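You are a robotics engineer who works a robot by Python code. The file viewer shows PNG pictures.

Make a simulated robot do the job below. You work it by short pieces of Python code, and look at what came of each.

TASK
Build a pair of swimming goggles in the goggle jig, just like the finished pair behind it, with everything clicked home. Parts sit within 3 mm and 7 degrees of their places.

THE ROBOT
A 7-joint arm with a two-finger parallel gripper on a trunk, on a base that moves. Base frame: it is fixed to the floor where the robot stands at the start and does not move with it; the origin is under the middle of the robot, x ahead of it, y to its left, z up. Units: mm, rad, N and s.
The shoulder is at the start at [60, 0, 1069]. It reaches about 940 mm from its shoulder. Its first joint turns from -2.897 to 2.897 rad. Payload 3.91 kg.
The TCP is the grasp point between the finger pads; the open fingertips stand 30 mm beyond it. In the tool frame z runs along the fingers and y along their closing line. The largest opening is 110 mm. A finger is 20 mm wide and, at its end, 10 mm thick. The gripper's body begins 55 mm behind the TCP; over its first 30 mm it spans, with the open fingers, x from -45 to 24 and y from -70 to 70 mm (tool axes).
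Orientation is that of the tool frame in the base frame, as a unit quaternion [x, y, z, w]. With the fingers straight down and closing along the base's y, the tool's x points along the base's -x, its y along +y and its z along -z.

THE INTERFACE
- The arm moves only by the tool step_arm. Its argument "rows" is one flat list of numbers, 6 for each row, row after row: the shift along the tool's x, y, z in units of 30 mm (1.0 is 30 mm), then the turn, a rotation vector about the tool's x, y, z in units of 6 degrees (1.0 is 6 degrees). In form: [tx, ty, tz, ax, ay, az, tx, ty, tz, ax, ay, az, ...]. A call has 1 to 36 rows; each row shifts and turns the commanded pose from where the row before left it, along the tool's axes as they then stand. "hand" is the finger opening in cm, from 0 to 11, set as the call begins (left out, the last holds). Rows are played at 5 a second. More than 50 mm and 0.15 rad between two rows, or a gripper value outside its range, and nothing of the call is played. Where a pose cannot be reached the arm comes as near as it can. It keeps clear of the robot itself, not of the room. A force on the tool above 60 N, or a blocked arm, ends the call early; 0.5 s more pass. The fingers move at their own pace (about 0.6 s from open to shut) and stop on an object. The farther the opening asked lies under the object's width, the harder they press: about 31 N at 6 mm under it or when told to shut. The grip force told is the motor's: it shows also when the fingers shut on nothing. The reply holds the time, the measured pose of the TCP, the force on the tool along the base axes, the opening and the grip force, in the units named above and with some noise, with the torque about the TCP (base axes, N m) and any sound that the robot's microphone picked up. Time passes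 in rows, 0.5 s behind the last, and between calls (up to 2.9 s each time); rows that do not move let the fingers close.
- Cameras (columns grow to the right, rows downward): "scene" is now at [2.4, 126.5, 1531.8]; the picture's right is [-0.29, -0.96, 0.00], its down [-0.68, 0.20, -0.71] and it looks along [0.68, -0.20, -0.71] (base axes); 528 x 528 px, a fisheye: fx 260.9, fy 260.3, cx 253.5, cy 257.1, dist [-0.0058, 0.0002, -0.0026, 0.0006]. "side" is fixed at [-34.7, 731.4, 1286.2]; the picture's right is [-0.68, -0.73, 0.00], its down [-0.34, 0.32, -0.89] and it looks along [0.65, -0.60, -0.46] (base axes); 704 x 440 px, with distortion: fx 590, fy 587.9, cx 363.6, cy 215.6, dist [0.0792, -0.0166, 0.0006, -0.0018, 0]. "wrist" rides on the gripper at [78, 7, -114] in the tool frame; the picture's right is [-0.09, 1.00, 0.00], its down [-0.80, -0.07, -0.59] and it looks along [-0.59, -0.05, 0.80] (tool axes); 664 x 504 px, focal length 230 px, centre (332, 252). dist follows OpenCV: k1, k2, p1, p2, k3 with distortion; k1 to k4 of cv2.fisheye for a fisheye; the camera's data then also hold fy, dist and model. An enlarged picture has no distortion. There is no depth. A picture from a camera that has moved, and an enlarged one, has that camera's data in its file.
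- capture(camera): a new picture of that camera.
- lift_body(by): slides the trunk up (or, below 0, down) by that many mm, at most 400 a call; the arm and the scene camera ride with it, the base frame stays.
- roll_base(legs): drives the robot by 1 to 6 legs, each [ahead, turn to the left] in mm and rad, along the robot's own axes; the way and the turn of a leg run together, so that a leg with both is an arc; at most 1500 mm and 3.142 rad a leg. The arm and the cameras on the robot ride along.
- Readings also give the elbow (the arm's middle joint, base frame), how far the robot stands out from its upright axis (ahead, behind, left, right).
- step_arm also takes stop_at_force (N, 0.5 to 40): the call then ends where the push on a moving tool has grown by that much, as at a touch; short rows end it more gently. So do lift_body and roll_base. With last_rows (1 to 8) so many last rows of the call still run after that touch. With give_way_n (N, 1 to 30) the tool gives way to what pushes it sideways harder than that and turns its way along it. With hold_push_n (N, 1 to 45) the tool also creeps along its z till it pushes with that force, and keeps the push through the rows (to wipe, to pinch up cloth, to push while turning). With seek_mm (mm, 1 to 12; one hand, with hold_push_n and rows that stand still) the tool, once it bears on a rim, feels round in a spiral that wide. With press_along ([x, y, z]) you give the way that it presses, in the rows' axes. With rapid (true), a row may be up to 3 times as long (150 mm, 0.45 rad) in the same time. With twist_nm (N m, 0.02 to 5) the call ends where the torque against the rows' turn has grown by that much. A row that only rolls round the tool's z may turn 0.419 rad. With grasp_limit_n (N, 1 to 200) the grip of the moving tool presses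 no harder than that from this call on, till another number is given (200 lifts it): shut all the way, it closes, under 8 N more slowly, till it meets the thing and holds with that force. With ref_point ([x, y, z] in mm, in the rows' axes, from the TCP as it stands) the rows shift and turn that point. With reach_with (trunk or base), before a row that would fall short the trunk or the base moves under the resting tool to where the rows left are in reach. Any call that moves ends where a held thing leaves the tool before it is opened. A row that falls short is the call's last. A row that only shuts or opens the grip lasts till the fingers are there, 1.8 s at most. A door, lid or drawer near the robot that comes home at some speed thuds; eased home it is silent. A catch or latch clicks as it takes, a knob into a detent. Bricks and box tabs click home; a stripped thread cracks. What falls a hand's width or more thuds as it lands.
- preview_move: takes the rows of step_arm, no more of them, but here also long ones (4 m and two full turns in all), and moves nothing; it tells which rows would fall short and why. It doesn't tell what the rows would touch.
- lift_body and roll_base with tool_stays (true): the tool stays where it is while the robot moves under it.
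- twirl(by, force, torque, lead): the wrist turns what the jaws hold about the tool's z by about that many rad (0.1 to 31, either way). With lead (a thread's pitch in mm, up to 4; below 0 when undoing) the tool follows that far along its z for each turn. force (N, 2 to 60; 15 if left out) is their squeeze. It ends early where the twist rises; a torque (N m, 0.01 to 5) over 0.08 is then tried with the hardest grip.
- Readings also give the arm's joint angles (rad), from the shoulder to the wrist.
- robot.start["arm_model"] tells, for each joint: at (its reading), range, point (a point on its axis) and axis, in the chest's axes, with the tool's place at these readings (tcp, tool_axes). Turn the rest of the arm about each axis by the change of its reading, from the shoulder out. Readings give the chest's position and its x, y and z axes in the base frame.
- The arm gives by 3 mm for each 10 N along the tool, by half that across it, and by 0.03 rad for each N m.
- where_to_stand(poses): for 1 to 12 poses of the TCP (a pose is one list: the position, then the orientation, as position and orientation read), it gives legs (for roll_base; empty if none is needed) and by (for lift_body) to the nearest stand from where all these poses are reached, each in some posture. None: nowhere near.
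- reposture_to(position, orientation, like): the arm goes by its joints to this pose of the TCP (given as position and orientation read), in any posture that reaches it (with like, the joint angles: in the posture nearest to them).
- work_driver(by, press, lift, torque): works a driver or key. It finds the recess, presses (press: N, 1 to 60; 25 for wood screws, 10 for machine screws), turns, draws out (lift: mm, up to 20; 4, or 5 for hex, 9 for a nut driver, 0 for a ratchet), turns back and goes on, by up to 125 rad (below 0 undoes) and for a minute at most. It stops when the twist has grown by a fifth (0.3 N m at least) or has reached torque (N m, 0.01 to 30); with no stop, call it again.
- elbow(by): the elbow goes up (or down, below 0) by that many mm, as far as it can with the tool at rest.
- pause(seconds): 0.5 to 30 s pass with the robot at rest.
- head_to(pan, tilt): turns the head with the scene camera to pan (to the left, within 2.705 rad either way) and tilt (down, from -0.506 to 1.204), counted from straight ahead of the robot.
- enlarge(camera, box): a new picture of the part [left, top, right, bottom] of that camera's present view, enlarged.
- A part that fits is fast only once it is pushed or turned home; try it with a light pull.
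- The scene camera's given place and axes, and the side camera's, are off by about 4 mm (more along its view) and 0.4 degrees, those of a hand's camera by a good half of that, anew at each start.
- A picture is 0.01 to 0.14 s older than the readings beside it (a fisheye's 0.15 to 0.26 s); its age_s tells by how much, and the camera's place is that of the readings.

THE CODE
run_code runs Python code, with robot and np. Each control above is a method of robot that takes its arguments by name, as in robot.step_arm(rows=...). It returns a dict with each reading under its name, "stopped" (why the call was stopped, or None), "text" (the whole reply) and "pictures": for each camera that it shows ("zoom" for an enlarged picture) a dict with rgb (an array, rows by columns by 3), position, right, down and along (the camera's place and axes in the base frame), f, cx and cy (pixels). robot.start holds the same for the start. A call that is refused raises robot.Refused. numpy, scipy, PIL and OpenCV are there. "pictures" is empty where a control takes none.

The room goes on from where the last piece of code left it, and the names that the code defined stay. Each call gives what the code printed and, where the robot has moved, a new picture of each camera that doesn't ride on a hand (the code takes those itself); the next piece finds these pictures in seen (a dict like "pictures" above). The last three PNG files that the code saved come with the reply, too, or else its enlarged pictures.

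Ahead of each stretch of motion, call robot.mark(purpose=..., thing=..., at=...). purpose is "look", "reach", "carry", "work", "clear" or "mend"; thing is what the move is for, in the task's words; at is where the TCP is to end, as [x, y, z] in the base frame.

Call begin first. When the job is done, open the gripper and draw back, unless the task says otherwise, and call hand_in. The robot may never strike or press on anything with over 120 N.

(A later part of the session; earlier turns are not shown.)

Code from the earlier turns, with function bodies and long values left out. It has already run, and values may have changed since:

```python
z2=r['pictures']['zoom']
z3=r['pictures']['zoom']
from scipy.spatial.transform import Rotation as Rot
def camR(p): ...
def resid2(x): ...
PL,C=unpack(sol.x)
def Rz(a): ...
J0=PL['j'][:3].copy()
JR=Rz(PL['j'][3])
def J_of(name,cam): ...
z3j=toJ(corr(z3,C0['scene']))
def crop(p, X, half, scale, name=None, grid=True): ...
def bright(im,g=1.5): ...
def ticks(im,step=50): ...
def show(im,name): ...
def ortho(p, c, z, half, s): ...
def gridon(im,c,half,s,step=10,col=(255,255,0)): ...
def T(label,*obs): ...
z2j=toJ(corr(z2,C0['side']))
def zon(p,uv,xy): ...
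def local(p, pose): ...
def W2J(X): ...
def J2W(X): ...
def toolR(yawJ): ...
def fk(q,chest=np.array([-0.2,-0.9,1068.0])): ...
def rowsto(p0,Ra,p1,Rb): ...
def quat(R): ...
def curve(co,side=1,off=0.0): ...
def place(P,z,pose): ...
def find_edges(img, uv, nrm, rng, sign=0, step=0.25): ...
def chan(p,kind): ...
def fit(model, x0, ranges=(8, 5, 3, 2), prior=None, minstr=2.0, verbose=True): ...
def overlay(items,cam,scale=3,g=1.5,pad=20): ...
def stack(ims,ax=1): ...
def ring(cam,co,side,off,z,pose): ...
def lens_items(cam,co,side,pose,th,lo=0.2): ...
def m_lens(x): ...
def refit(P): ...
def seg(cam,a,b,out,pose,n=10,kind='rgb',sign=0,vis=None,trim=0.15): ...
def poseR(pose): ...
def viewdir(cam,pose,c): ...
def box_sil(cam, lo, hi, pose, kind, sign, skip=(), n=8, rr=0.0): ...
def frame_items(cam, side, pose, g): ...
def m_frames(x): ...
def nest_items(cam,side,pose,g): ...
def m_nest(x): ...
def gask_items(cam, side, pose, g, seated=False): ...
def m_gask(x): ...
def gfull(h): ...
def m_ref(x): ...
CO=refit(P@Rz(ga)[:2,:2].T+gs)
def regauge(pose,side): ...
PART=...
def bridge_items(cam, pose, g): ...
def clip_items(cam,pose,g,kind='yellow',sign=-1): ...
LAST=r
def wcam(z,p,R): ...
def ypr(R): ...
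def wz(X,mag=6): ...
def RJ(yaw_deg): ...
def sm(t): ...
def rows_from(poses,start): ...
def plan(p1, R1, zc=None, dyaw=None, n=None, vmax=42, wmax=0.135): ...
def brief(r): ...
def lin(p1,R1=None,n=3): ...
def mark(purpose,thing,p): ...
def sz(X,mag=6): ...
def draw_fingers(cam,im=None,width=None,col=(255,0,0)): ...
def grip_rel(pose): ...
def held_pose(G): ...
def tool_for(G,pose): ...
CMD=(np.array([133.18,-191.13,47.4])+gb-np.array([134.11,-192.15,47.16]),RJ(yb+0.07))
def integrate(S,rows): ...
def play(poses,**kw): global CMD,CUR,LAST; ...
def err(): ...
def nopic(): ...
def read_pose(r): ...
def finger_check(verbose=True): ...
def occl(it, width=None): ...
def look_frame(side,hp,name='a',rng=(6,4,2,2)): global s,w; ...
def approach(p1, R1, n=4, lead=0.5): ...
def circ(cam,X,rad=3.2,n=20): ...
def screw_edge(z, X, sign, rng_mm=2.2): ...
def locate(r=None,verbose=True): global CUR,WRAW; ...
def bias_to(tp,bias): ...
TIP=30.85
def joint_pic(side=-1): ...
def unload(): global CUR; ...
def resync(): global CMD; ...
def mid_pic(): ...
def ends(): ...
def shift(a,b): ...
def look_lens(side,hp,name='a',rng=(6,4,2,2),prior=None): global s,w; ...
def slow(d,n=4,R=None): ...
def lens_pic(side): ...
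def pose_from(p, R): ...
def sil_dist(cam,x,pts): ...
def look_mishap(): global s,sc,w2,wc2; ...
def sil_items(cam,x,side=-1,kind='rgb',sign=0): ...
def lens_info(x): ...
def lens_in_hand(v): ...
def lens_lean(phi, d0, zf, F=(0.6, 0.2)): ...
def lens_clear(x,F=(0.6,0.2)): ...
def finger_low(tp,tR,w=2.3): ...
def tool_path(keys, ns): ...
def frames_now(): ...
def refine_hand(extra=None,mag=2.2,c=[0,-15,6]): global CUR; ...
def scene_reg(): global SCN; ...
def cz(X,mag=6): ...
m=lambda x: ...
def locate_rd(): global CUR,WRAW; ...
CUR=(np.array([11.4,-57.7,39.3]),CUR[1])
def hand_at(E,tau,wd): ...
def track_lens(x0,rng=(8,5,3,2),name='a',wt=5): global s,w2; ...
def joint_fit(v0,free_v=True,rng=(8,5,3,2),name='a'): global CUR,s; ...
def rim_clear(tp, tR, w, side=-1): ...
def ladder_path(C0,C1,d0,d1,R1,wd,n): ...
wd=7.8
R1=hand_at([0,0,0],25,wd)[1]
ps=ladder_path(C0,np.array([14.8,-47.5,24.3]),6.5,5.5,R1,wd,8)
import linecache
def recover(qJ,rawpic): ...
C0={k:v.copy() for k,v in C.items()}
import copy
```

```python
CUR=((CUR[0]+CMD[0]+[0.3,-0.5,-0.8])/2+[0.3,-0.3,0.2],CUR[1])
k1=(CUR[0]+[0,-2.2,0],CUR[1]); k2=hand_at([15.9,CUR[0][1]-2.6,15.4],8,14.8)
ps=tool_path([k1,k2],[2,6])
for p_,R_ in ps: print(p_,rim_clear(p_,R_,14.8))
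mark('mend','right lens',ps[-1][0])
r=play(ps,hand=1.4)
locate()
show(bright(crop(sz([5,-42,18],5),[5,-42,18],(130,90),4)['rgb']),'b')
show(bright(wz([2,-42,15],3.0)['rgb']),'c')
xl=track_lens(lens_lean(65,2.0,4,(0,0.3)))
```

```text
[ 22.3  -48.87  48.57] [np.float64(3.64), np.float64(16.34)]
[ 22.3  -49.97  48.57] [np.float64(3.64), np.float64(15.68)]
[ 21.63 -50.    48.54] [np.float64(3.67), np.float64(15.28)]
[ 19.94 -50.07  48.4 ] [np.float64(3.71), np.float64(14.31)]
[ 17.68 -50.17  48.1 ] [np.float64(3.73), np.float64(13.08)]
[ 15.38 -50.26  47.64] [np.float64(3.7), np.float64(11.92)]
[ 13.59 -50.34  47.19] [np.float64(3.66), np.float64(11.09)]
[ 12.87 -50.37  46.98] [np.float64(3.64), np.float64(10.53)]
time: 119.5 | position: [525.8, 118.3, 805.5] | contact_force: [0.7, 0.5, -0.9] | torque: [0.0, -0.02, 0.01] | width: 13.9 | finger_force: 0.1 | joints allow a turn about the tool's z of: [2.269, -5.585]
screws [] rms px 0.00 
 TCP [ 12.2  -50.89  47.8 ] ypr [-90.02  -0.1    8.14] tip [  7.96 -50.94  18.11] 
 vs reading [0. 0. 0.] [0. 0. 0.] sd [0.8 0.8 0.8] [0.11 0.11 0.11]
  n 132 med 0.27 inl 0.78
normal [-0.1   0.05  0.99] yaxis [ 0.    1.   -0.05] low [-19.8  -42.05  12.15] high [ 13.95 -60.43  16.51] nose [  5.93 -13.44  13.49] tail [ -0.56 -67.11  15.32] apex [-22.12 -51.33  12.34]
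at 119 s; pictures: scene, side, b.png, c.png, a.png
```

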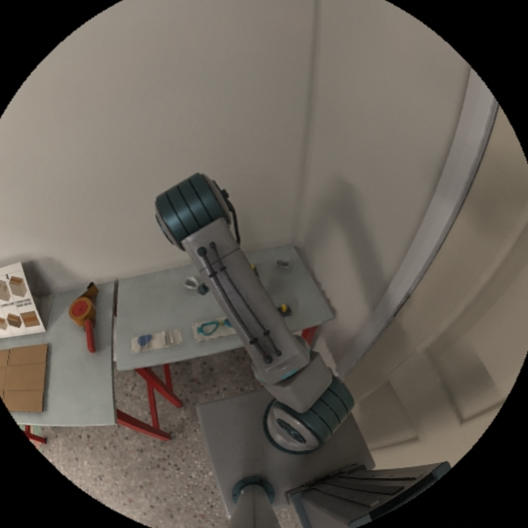

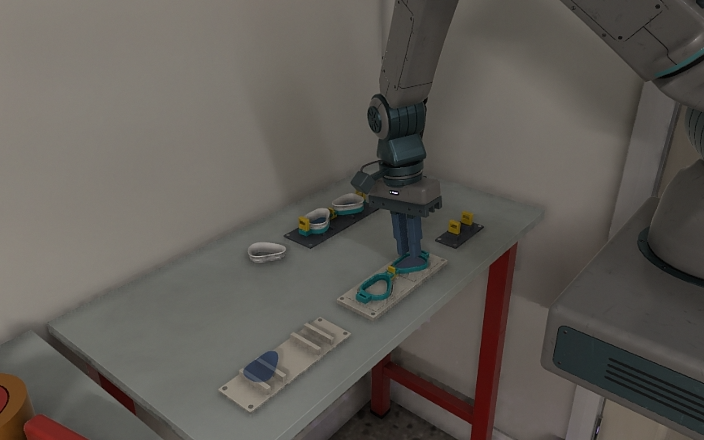

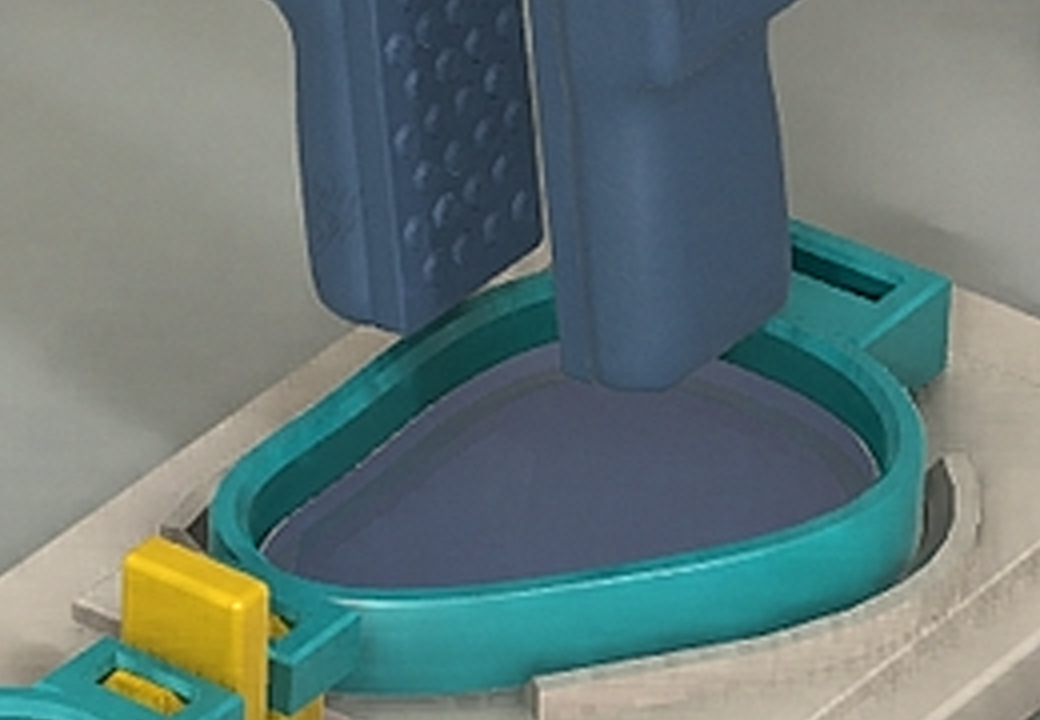

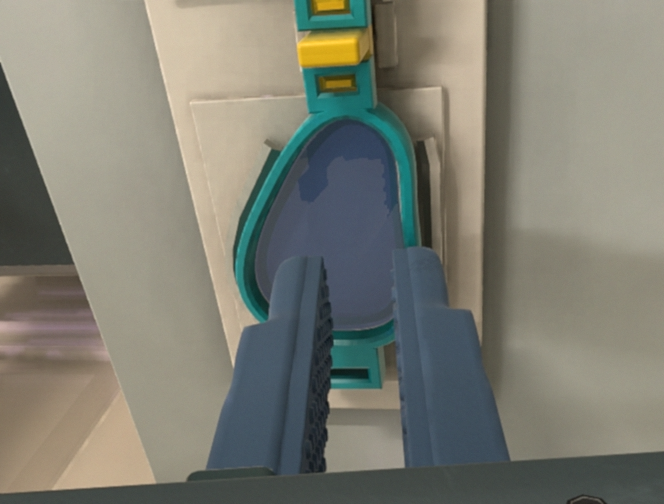

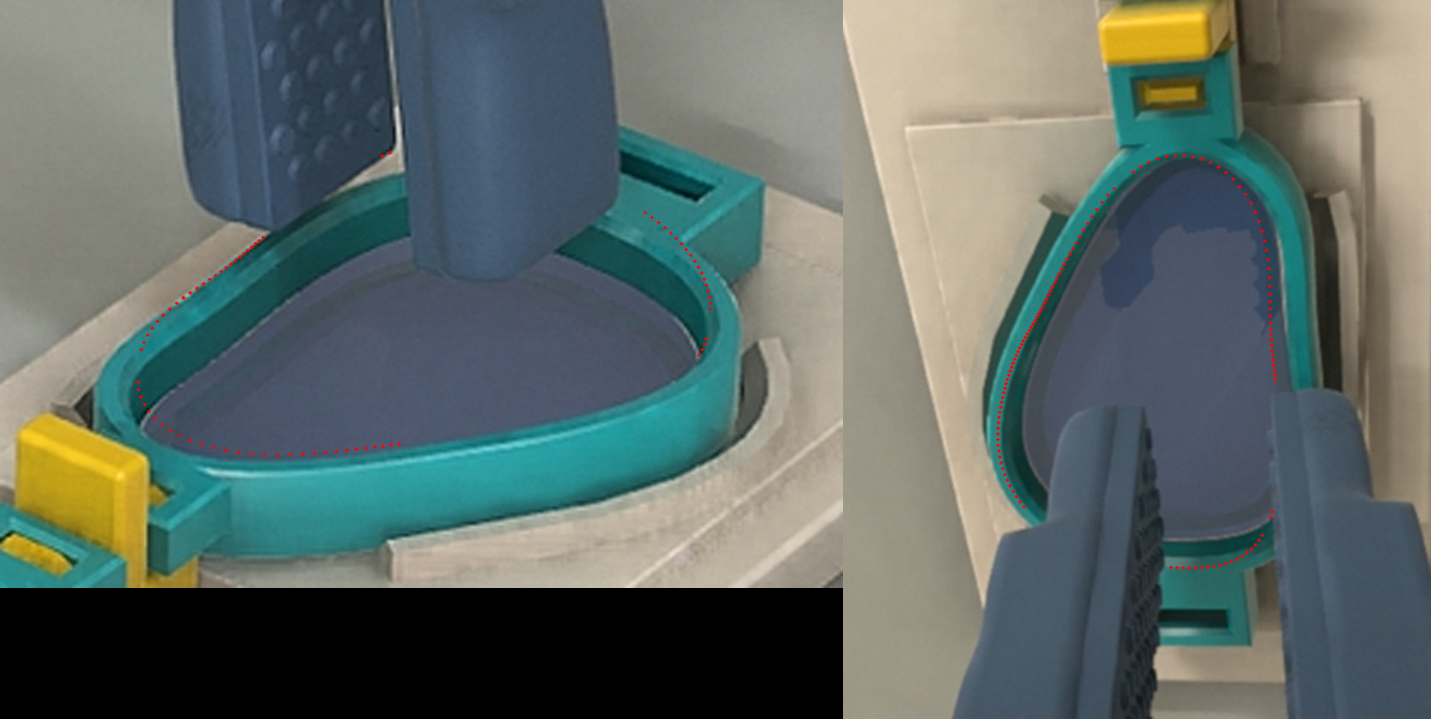

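```python
mark('work','right lens',[1.6,-47,37.2])
r=play(lin([1.6,-47,47.5],RJ(-90),4),hand=0,grasp_limit_n=200)
locate(); FR=frames_now(); a0=lens_pic(-1)
if r['stopped'] is None and r['width']<1.5 and np.linalg.norm(CUR[0][:2]-[1.6,-47])<2.5:
    ps=approach(np.array([1.6,-47,39.]),RJ(-90),3)+[(np.array([1.6,-47,z]),RJ(-90)) for z in (36.5,33.5,30.5,28,26.5,26.5,26.5)]
    r=play(ps); print(r['text']); locate()
show(stack([a0,lens_pic(-1)]),'a'); show(bright(wz([2,-42,15],3.0)['rgb']),'c')
```

```text
time: 120.7 | position: [514.9, 121.7, 805.1] | contact_force: [0.2, -0.1, 1.1] | torque: [-0.01, -0.01, 0.0] | width: 0.4 | finger_force: 23.3 | joints allow a turn about the tool's z of: [2.443, -5.76]
screws ['r1'] rms px 0.00 
 TCP [  2.04 -45.94  47.56] ypr [-90.04   0.17  -0.02] tip [  2.05 -45.85  17.56] 
 vs reading [0.17 0.08 0.16] [ 0.   -0.01  0.  ] sd [0.62 0.34 0.6 ] [0.11 0.11 0.1 ]
  n 291 med 0.23 inl 0.83
frame 1 [-0.69  0.86] -1.018852252700742
  n 182 med 0.17 inl 0.75
frame -1 [-0.37  0.03] 0.3101720952641199
time: 122.7 | position: [515.4, 119.1, 793.9] | contact_force: [-1.7, -1.4, 29.3] | mean force: [-3.23, -1.93, 29.38] | torque: [-0.1, 0.05, 0.02] | width: 0.4 | finger_force: 23.5 | joints allow a turn about the tool's z of: [2.443, -5.76]
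time: 122.7
position: [515.4, 119.1, 793.9]
orientation: [0.658, 0.753, 0.002, 0.002]
contact_force: [-1.7, -1.4, 29.3]
mean force: [-3.23, -1.93, 29.38]
torque: [-0.1, 0.05, 0.02]
width: 0.4
finger_force: 23.5
joint angles: [-0.405, 0.752, -0.316, 2.18, 0.759, 0.314, 1.012]
elbow: [382.4, 150.4, 1321.0]
joints allow a turn about the tool's z of: [2.443, -5.76]
trunk travel left (down, up): [-514.0, 96.0]
robot x, y, heading: [68.8, 4.9, 0.137]
stands out: [512.0, 259.0, 258.0, 258.0]
chest position: [69.3, 4.9, 1070.3]
chest axes: [[0.9906, 0.1371, 0.0017], [-0.1371, 0.9906, 0.0002], [-0.0017, -0.0004, 1.0]]
head pan, tilt: [-0.29, 0.782]
screws ['r1'] rms px 0.01 
 TCP [  2.03 -48.07  36.13] ypr [-90.    -0.02  -0.32] tip [  2.19 -48.08   6.13] 
 vs reading [ 0.01  0.59 -0.07] [0.01 0.   0.04] sd [0.63 0.35 0.58] [0.11 0.11 0.11]
at 123 s; pictures: scene, side, a.png, c.png
```

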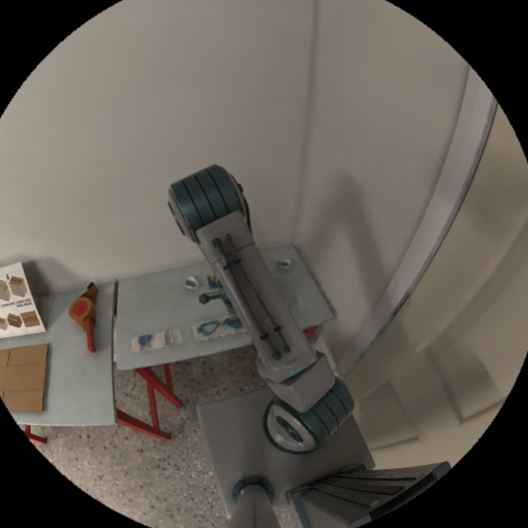

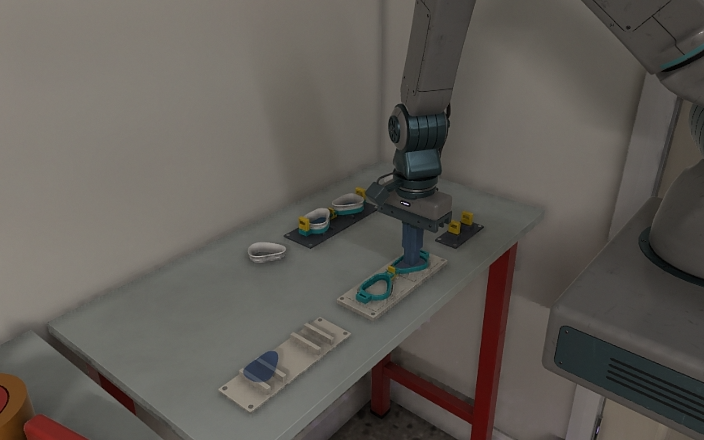

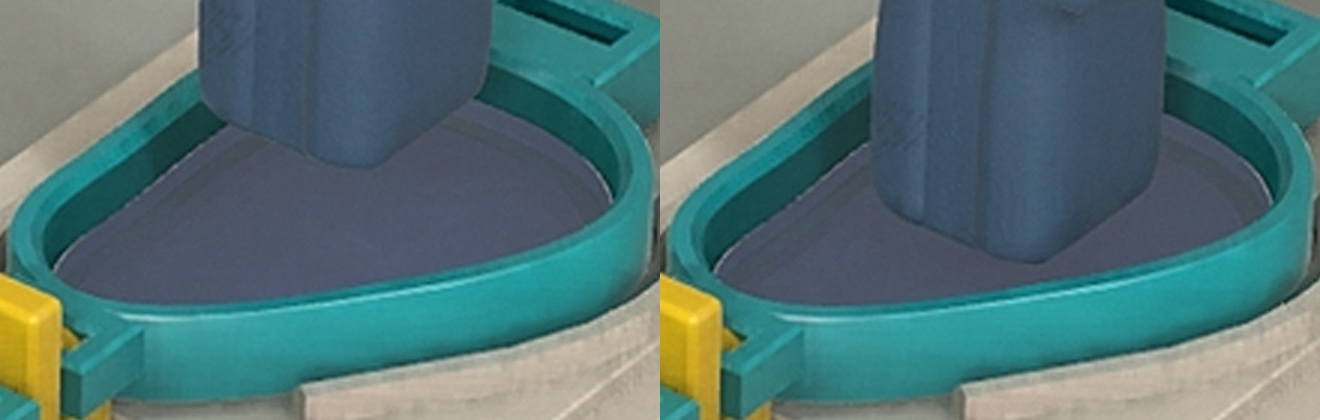

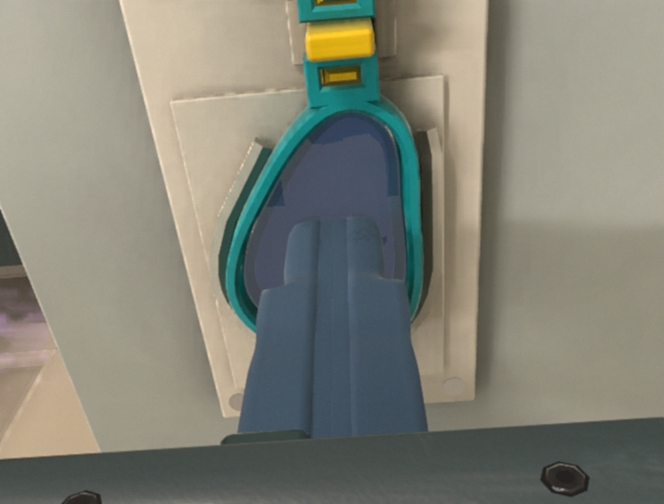

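```python
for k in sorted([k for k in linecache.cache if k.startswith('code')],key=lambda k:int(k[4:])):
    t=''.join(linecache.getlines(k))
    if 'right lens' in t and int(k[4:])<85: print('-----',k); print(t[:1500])
s=sz([3,272,6]); show(bright(crop(s,[3,272,6],(170,120),3)['rgb']),'a')
Pq,Nq=curve(CO,1)
for a in range(-4,20,2):
    u=np.array([np.cos(np.radians(a)),np.sin(np.radians(a))]); v=np.array([-u[1],u[0]]); d=Pq@u; print(a,round(np.ptp(d),2),(Pq[d.argmin()]@v).round(1),(Pq[d.argmax()]@v).round(1),((d.max()+d.min())/2).round(2))
```

```text
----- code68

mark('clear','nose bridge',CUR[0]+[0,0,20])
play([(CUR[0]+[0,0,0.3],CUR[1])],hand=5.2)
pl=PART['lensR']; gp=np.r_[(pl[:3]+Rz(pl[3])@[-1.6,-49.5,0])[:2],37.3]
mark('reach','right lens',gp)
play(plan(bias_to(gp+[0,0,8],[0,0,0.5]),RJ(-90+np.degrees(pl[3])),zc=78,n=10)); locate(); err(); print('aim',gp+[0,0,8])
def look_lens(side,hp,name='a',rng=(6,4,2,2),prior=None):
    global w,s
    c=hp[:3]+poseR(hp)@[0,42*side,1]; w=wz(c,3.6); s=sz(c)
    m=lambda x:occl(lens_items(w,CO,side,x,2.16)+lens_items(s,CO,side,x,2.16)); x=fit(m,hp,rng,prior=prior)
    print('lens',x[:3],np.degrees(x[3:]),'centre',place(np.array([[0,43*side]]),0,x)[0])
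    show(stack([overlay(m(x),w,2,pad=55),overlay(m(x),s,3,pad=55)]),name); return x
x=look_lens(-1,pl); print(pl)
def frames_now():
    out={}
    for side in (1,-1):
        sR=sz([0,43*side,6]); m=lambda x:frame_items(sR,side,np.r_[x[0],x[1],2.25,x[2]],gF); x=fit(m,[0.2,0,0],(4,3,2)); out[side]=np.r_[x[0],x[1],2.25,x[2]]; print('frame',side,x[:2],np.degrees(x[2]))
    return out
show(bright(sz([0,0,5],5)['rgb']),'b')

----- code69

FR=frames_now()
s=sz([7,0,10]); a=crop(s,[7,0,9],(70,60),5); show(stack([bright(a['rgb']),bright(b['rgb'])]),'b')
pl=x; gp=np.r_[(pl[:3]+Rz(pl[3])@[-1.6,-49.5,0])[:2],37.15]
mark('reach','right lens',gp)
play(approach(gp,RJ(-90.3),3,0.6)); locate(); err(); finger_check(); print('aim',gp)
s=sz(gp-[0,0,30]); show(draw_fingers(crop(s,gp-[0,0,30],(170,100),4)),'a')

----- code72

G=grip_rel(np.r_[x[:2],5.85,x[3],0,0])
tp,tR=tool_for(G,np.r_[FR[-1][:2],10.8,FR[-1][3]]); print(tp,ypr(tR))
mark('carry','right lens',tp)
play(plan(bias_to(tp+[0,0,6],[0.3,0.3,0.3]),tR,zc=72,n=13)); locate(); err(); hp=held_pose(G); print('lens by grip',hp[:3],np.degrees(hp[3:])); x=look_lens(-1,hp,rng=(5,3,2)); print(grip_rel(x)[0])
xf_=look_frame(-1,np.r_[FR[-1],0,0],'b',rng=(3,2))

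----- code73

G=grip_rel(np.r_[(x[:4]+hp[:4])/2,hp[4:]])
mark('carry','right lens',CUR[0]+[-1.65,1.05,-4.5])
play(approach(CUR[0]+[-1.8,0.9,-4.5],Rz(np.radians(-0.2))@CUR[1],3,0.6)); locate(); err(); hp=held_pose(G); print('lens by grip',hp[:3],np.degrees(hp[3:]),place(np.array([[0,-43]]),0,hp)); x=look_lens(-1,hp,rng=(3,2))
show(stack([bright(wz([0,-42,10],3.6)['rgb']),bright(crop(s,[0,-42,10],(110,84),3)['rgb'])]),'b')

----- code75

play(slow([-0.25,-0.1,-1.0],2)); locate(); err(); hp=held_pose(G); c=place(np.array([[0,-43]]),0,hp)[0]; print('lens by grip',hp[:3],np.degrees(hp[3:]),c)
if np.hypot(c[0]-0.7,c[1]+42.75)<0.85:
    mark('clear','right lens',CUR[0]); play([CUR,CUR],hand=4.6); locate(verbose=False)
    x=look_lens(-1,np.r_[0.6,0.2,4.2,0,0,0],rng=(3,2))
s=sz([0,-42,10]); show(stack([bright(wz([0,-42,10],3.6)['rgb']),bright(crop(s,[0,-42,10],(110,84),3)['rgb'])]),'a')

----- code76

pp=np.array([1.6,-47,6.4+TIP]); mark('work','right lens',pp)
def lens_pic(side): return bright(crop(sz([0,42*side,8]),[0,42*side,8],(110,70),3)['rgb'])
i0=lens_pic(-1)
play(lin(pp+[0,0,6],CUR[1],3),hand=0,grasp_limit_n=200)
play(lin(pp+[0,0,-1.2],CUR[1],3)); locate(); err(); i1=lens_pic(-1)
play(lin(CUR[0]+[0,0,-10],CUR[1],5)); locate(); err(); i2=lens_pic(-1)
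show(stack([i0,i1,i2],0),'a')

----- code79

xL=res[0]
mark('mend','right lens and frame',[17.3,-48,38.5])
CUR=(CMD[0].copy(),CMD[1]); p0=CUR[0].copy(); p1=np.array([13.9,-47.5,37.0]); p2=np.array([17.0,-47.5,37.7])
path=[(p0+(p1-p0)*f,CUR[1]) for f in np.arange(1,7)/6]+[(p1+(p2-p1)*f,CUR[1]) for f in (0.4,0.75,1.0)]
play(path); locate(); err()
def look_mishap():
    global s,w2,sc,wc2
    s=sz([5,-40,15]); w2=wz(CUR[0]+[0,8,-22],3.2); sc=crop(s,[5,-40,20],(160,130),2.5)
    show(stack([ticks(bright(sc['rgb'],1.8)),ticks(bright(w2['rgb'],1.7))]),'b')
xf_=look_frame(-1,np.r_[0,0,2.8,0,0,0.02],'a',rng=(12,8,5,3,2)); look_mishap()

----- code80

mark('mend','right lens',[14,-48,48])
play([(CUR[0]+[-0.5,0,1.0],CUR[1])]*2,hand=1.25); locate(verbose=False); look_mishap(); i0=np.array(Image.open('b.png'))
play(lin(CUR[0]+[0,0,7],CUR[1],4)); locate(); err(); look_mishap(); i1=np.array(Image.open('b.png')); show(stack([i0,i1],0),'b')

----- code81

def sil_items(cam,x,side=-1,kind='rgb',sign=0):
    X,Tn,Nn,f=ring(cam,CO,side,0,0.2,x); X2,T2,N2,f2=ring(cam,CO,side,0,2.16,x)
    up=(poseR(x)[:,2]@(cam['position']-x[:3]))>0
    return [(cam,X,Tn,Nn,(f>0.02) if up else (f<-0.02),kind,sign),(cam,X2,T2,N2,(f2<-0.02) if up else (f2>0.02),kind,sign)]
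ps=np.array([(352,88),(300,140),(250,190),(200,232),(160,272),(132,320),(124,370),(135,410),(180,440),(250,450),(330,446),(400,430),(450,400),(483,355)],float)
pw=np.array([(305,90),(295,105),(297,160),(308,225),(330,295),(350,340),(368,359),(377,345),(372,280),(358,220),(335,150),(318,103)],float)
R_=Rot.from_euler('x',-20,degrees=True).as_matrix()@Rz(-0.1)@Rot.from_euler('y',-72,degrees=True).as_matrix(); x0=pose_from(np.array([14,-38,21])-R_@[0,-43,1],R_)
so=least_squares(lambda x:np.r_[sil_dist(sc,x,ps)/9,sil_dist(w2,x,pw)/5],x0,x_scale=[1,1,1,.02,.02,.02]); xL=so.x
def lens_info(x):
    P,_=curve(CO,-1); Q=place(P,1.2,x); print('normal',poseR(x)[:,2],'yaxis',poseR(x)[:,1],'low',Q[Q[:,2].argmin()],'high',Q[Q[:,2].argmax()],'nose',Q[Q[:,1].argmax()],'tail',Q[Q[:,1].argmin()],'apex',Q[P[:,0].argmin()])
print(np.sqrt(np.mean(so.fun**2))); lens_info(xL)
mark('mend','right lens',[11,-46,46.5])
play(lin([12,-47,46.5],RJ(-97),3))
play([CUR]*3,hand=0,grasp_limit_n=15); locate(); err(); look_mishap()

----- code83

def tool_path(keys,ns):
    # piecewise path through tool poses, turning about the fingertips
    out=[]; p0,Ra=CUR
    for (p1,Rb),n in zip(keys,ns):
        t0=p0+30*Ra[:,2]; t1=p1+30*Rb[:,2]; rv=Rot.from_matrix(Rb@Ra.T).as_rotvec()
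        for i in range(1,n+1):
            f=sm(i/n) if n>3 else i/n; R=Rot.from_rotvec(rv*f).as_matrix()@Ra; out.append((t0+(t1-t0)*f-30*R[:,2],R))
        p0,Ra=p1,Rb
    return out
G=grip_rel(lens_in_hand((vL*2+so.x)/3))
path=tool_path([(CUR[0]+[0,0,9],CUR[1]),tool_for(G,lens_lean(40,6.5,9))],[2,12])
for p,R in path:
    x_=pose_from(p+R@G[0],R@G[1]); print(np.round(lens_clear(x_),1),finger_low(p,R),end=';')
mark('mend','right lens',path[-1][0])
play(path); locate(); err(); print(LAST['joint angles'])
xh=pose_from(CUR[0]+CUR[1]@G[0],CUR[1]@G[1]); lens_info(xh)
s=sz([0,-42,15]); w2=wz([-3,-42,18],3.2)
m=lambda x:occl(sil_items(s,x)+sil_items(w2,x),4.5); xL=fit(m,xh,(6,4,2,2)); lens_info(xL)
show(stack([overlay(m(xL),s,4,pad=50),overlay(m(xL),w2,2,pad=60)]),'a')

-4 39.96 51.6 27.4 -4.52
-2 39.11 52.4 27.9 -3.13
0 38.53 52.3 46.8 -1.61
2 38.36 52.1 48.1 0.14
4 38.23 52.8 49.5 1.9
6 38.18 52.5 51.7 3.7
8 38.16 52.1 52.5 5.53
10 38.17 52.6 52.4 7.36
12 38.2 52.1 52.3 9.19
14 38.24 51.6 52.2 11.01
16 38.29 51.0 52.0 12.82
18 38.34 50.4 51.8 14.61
at 123 s; pictures: a.png
```

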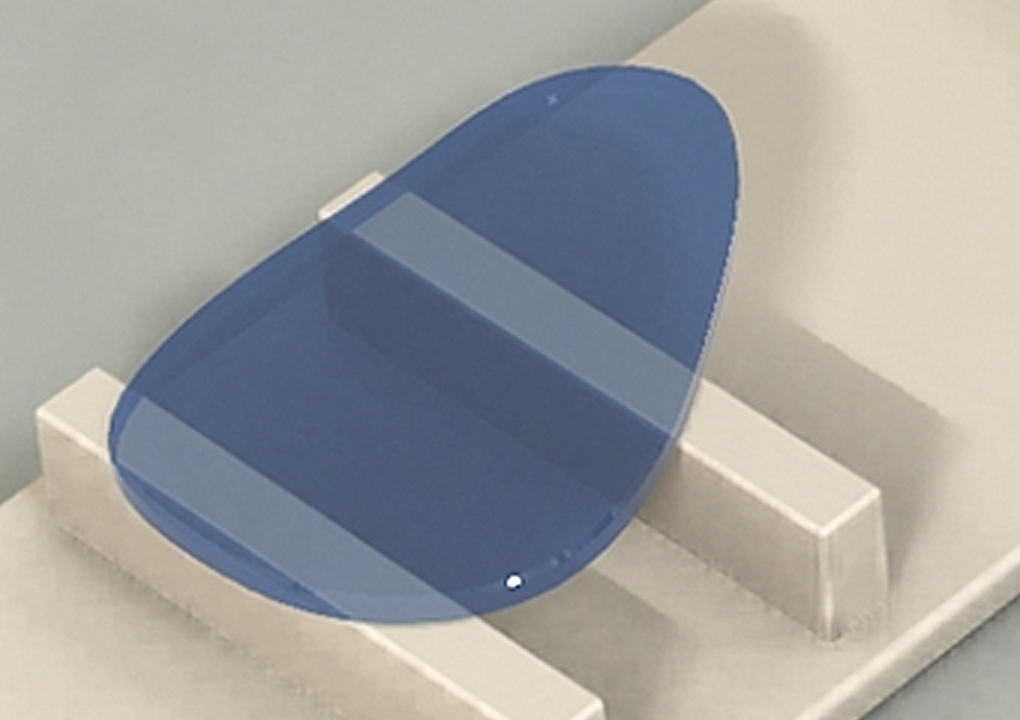

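```python
unload(); mark('clear','right lens',[1.6,-47,56])
play(lin([1.6,-46.5,56],RJ(-90),3))
pl=PART['lensL']; gp=np.r_[(pl[:3]+Rz(pl[3])@[-1.83,52.76,0])[:2],37.15]; gR=RJ(-81+np.degrees(pl[3]))
mark('reach','left lens',gp)
play(plan(bias_to(gp+[0,0,8],[0,0,0.5]),gR,zc=74,n=11),hand=5.2); locate(); err(); print('aim',gp+[0,0,8])
x=look_lens(1,pl); print(pl); FR=frames_now()
show(stack([a0,lens_pic(-1)]),'b')
```

```text
time: 123.7 | position: [514.4, 119.6, 813.6] | contact_force: [0.2, 0.3, 0.3] | torque: [0.0, -0.01, -0.01] | width: 0.4 | finger_force: 23.1 | joints allow a turn about the tool's z of: [2.443, -5.76]
time: 127.2 | position: [472.2, 447.3, 802.0] | contact_force: [-0.3, -0.3, 0.3] | torque: [-0.02, -0.04, -0.03] | width: 52.1 | finger_force: 0.1 | joints allow a turn about the tool's z of: [1.571, -5.934]
screws ['l0', 'l1'] rms px 0.04 
 TCP [  3.48 282.39  44.07] ypr [-80.91  -0.33   0.17] tip [  3.39 282.22  14.07] 
 vs reading [-0.93  0.03 -0.23] [-0.    0.01 -0.01] sd [0.11 0.12 0.3 ] [0.11 0.11 0.08]
 actual-cmd [ 0.41 -1.14 -0.58] [-0.31 -0.33  0.17] q [-1.091, 0.97, -0.468, 1.63, 0.613, 0.698, 1.731] chest [71.4, 5.3, 1069.6]
aim [  3.07 283.53  45.15]
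  n 276 med 0.20 inl 0.83
lens [  5.3  230.78   5.81] [0.41] centre [  4.99 273.78   5.81]
[  5.26 230.78   5.9    0.01]
  n 291 med 0.23 inl 0.84
frame 1 [-0.69  0.86] -1.0158858307358258
  n 317 med 0.22 inl 0.84
frame -1 [-0.47  0.07] 0.47255680319006427
at 127 s; pictures: scene, side, a.png, b.png
```

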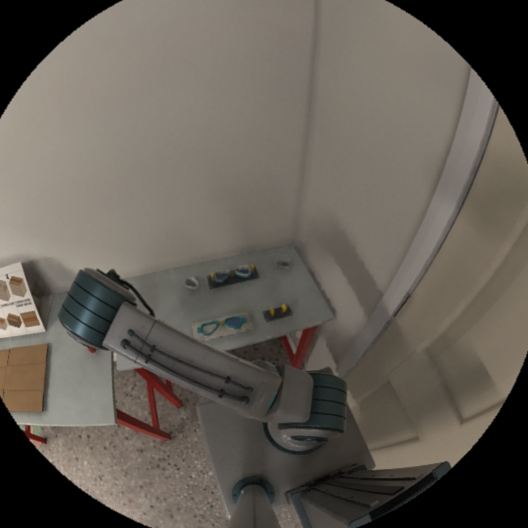

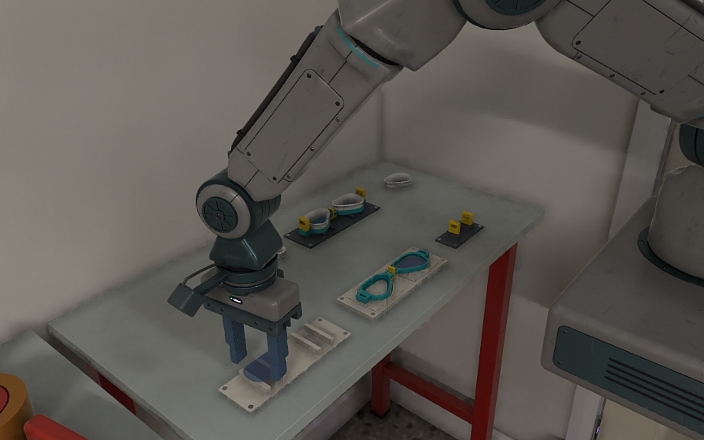

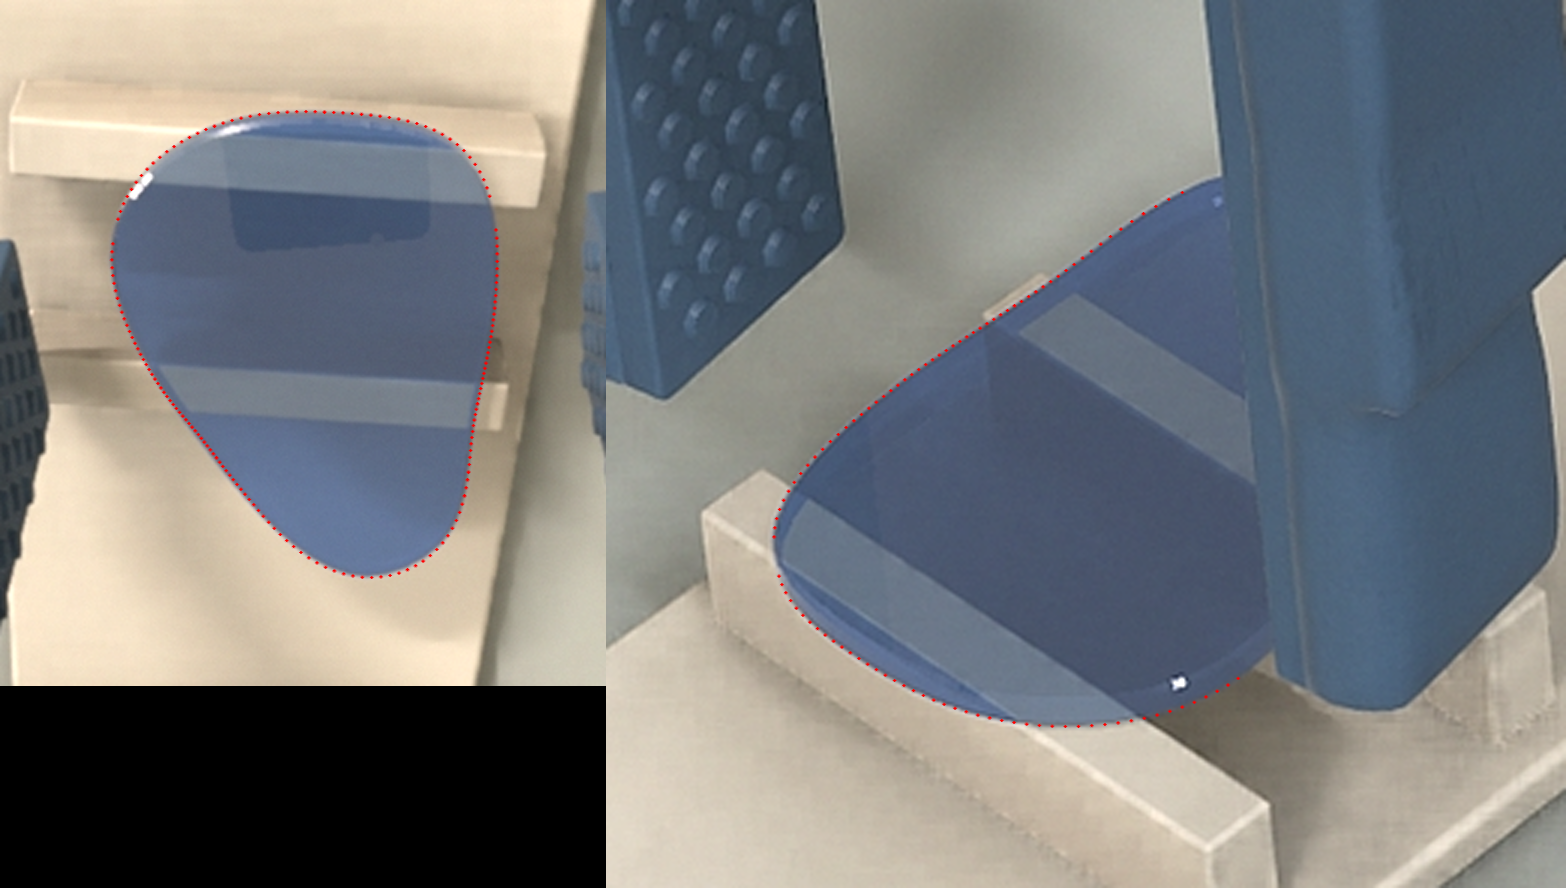

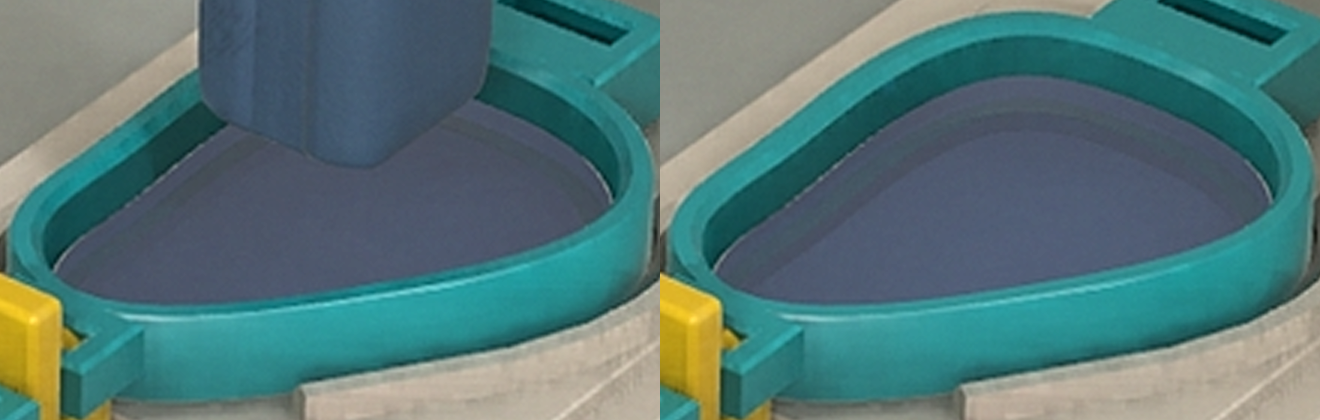

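```python
pl=x; gp=np.r_[(pl[:3]+Rz(pl[3])@[-1.83,52.0,0])[:2],37.05]
mark('reach','left lens',gp)
play(approach(gp,gR,3,0.6)); locate(); err(); finger_check(); print('aim',gp)
if 36.3<CUR[0][2]<37.6 and abs(LAST['contact_force'][2])<3:
    play([CUR]*4,hand=0,grasp_limit_n=12); locate(); x=look_lens(1,pl)
s=sz(gp-[0,0,30]); show(draw_fingers(crop(s,gp-[0,0,30],(170,100),4)),'b')
```

```text
time: 128.1 | position: [471.6, 446.8, 794.6] | contact_force: [-0.4, 0.6, 0.3] | torque: [-0.01, 0.0, 0.03] | width: 52.1 | finger_force: 0.0 | joints allow a turn about the tool's z of: [1.571, -5.934]
screws ['l0', 'l1'] rms px 0.10 
 TCP [  3.39 283.16  37.5 ] ypr [-80.38  -0.06   0.07] tip [  3.35 283.13   7.5 ] 
 vs reading [-0.36  1.21  0.6 ] [ 0.02 -0.01 -0.04] sd [0.1  0.11 0.29] [0.11 0.11 0.08]
 actual-cmd [ 0.69 -0.79 -0.13] [-0.08 -0.39  0.24] q [-1.082, 0.979, -0.454, 1.63, 0.62, 0.679, 1.714] chest [71.3, 5.2, 1069.6]
 finger check (tip lower by, edge out by): [(0.08, 14), (0.22, 14)]
aim [  3.09 282.77  37.05]
time: 129.9 | position: [472.5, 446.7, 795.2] | contact_force: [0.7, 0.5, 0.3] | mean force: [0.02, -0.1, 0.16] | torque: [0.0, -0.01, 0.01] | width: 37.4 | finger_force: 11.7 | joints allow a turn about the tool's z of: [1.571, -5.934]
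screws ['l0', 'l1'] rms px 0.07 
 TCP [  4.35 282.89  37.96] ypr [-80.47  -0.06  -0.07] tip [  4.39 282.86   7.96] 
 vs reading [-0.27  1.17  0.46] [0.02 0.01 0.02] sd [0.1  0.11 0.29] [0.11 0.11 0.08]
  n 199 med 0.22 inl 0.80
lens [  6.2  230.89   6.71] [0.15] centre [  6.09 273.89   6.71]
at 130 s; pictures: scene, side, a.png, b.png
```

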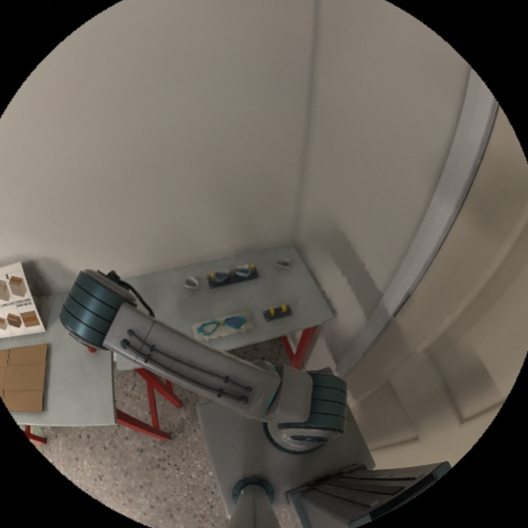

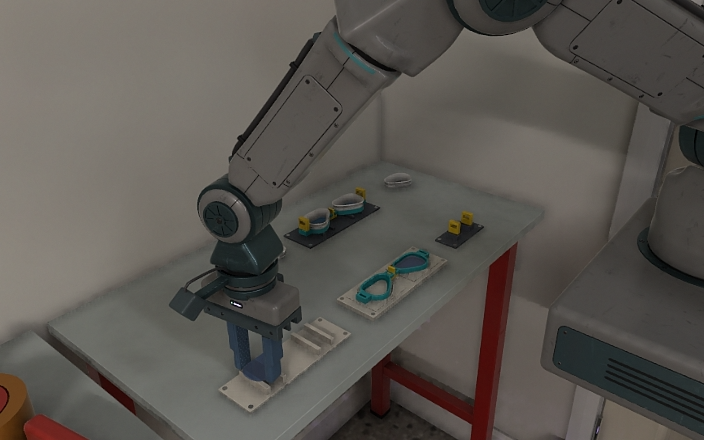

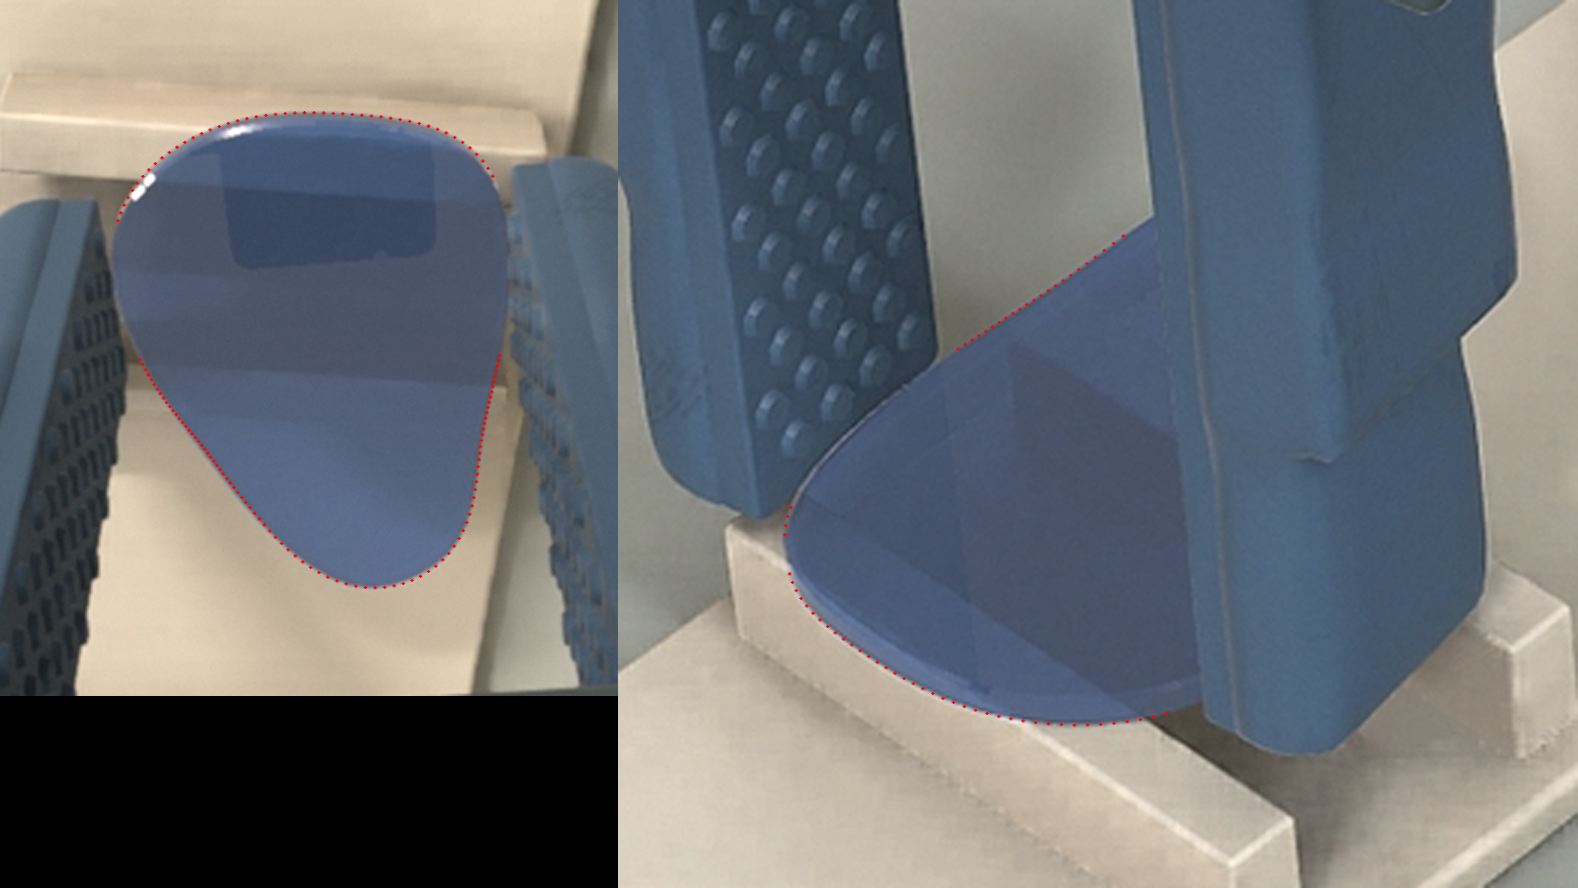

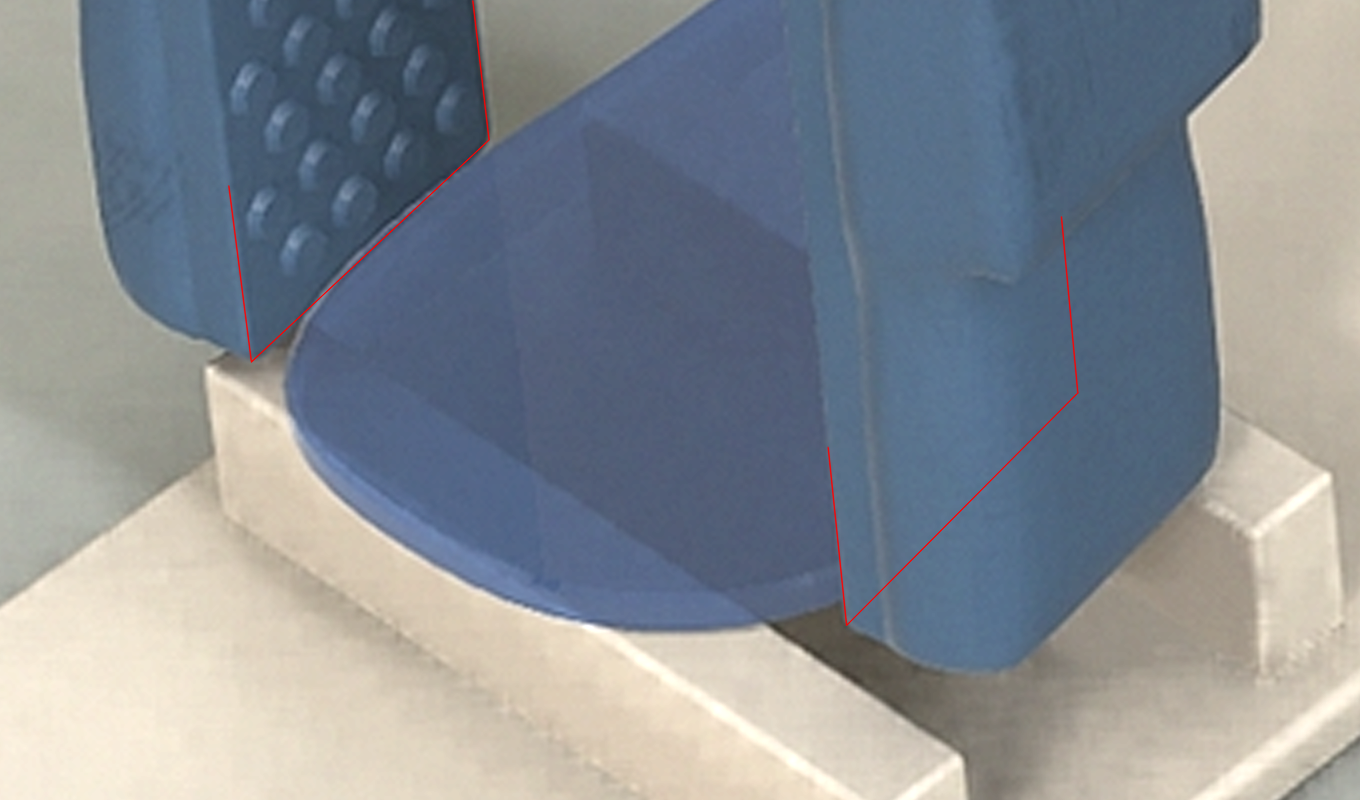

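```python
x6=look_lens(1,np.r_[x,0,0],rng=(3,2))
G=grip_rel(np.r_[x[:4],0,0])
tp,tR=tool_for(G,np.r_[FR[1][:2],10.8,FR[1][3]]); print(tp,ypr(tR))
mark('carry','left lens',tp)
play(plan(bias_to(tp+[0,0,6],[0.3,0.3,0.3]),tR,zc=62,n=12)); locate(); err(); hp=held_pose(G); print('lens by grip',hp[:3],np.degrees(hp[3:]),place(np.array([[0,43]]),0,hp)); x=look_lens(1,hp,rng=(5,3,2)); print(grip_rel(x)[0],G[0])
xf_=look_frame(1,np.r_[FR[1],0,0],'b',rng=(3,2)); print('frame centre',place(np.array([[0,43]]),0,xf_),place(np.array([[0,43]]),0,FR[1]))
```

```text
n 201 med 0.24 inl 0.82
lens [  6.16 230.91   6.65] [ 0.1   0.14 -0.04] centre [  6.09 273.91   6.75]
[-1.48 52.89 42.05] [-81.63  -0.06  -0.07]
time: 132.8 | position: [500.3, 218.1, 803.6] | contact_force: [0.2, 0.6, 0.2] | torque: [-0.02, -0.01, -0.02] | width: 37.4 | finger_force: 10.8 | joints allow a turn about the tool's z of: [2.269, -5.76]
screws ['j0', 'j1', 'r0', 'r1', 'l2', 'l3'] rms px 0.20 
 TCP [ 0.08 51.08 46.09] ypr [-81.43   0.36  -0.24] tip [ 0.21 51.27 16.09] 
 vs reading [-0.61 -0.39  0.19] [-0.04 -0.   -0.11] sd [0.05 0.08 0.13] [0.09 0.05 0.01]
 actual-cmd [ 1.16 -1.44 -0.08] [ 0.03  0.04 -0.08] q [-0.654, 0.752, -0.342, 2.114, 0.679, 0.379, 1.18] chest [71.3, 5.1, 1069.1]
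lens by grip [ 1.14 -0.71 14.46] [-0.81  0.43 -0.17] [[ 1.75 42.28 14.78]]
  n 191 med 0.30 inl 0.79
lens [ 1.29 -0.69 14.47] [-0.47  0.48  0.29] centre [ 1.65 42.3  14.84]
[-51.55  -6.68  31.3 ] [-51.55  -6.83  31.31]
  n 313 med 0.28 inl 0.79
frame [-0.36  0.87  2.23] [-0.76 -0.03  0.1 ] slot [6.67 7.78 6.22] big tab [ 0.7  80.26  2.19]
frame centre [[ 0.21 43.86  2.21]] [[ 0.07 43.85  2.25]]
at 133 s; pictures: scene, side, a.png, b.png
```

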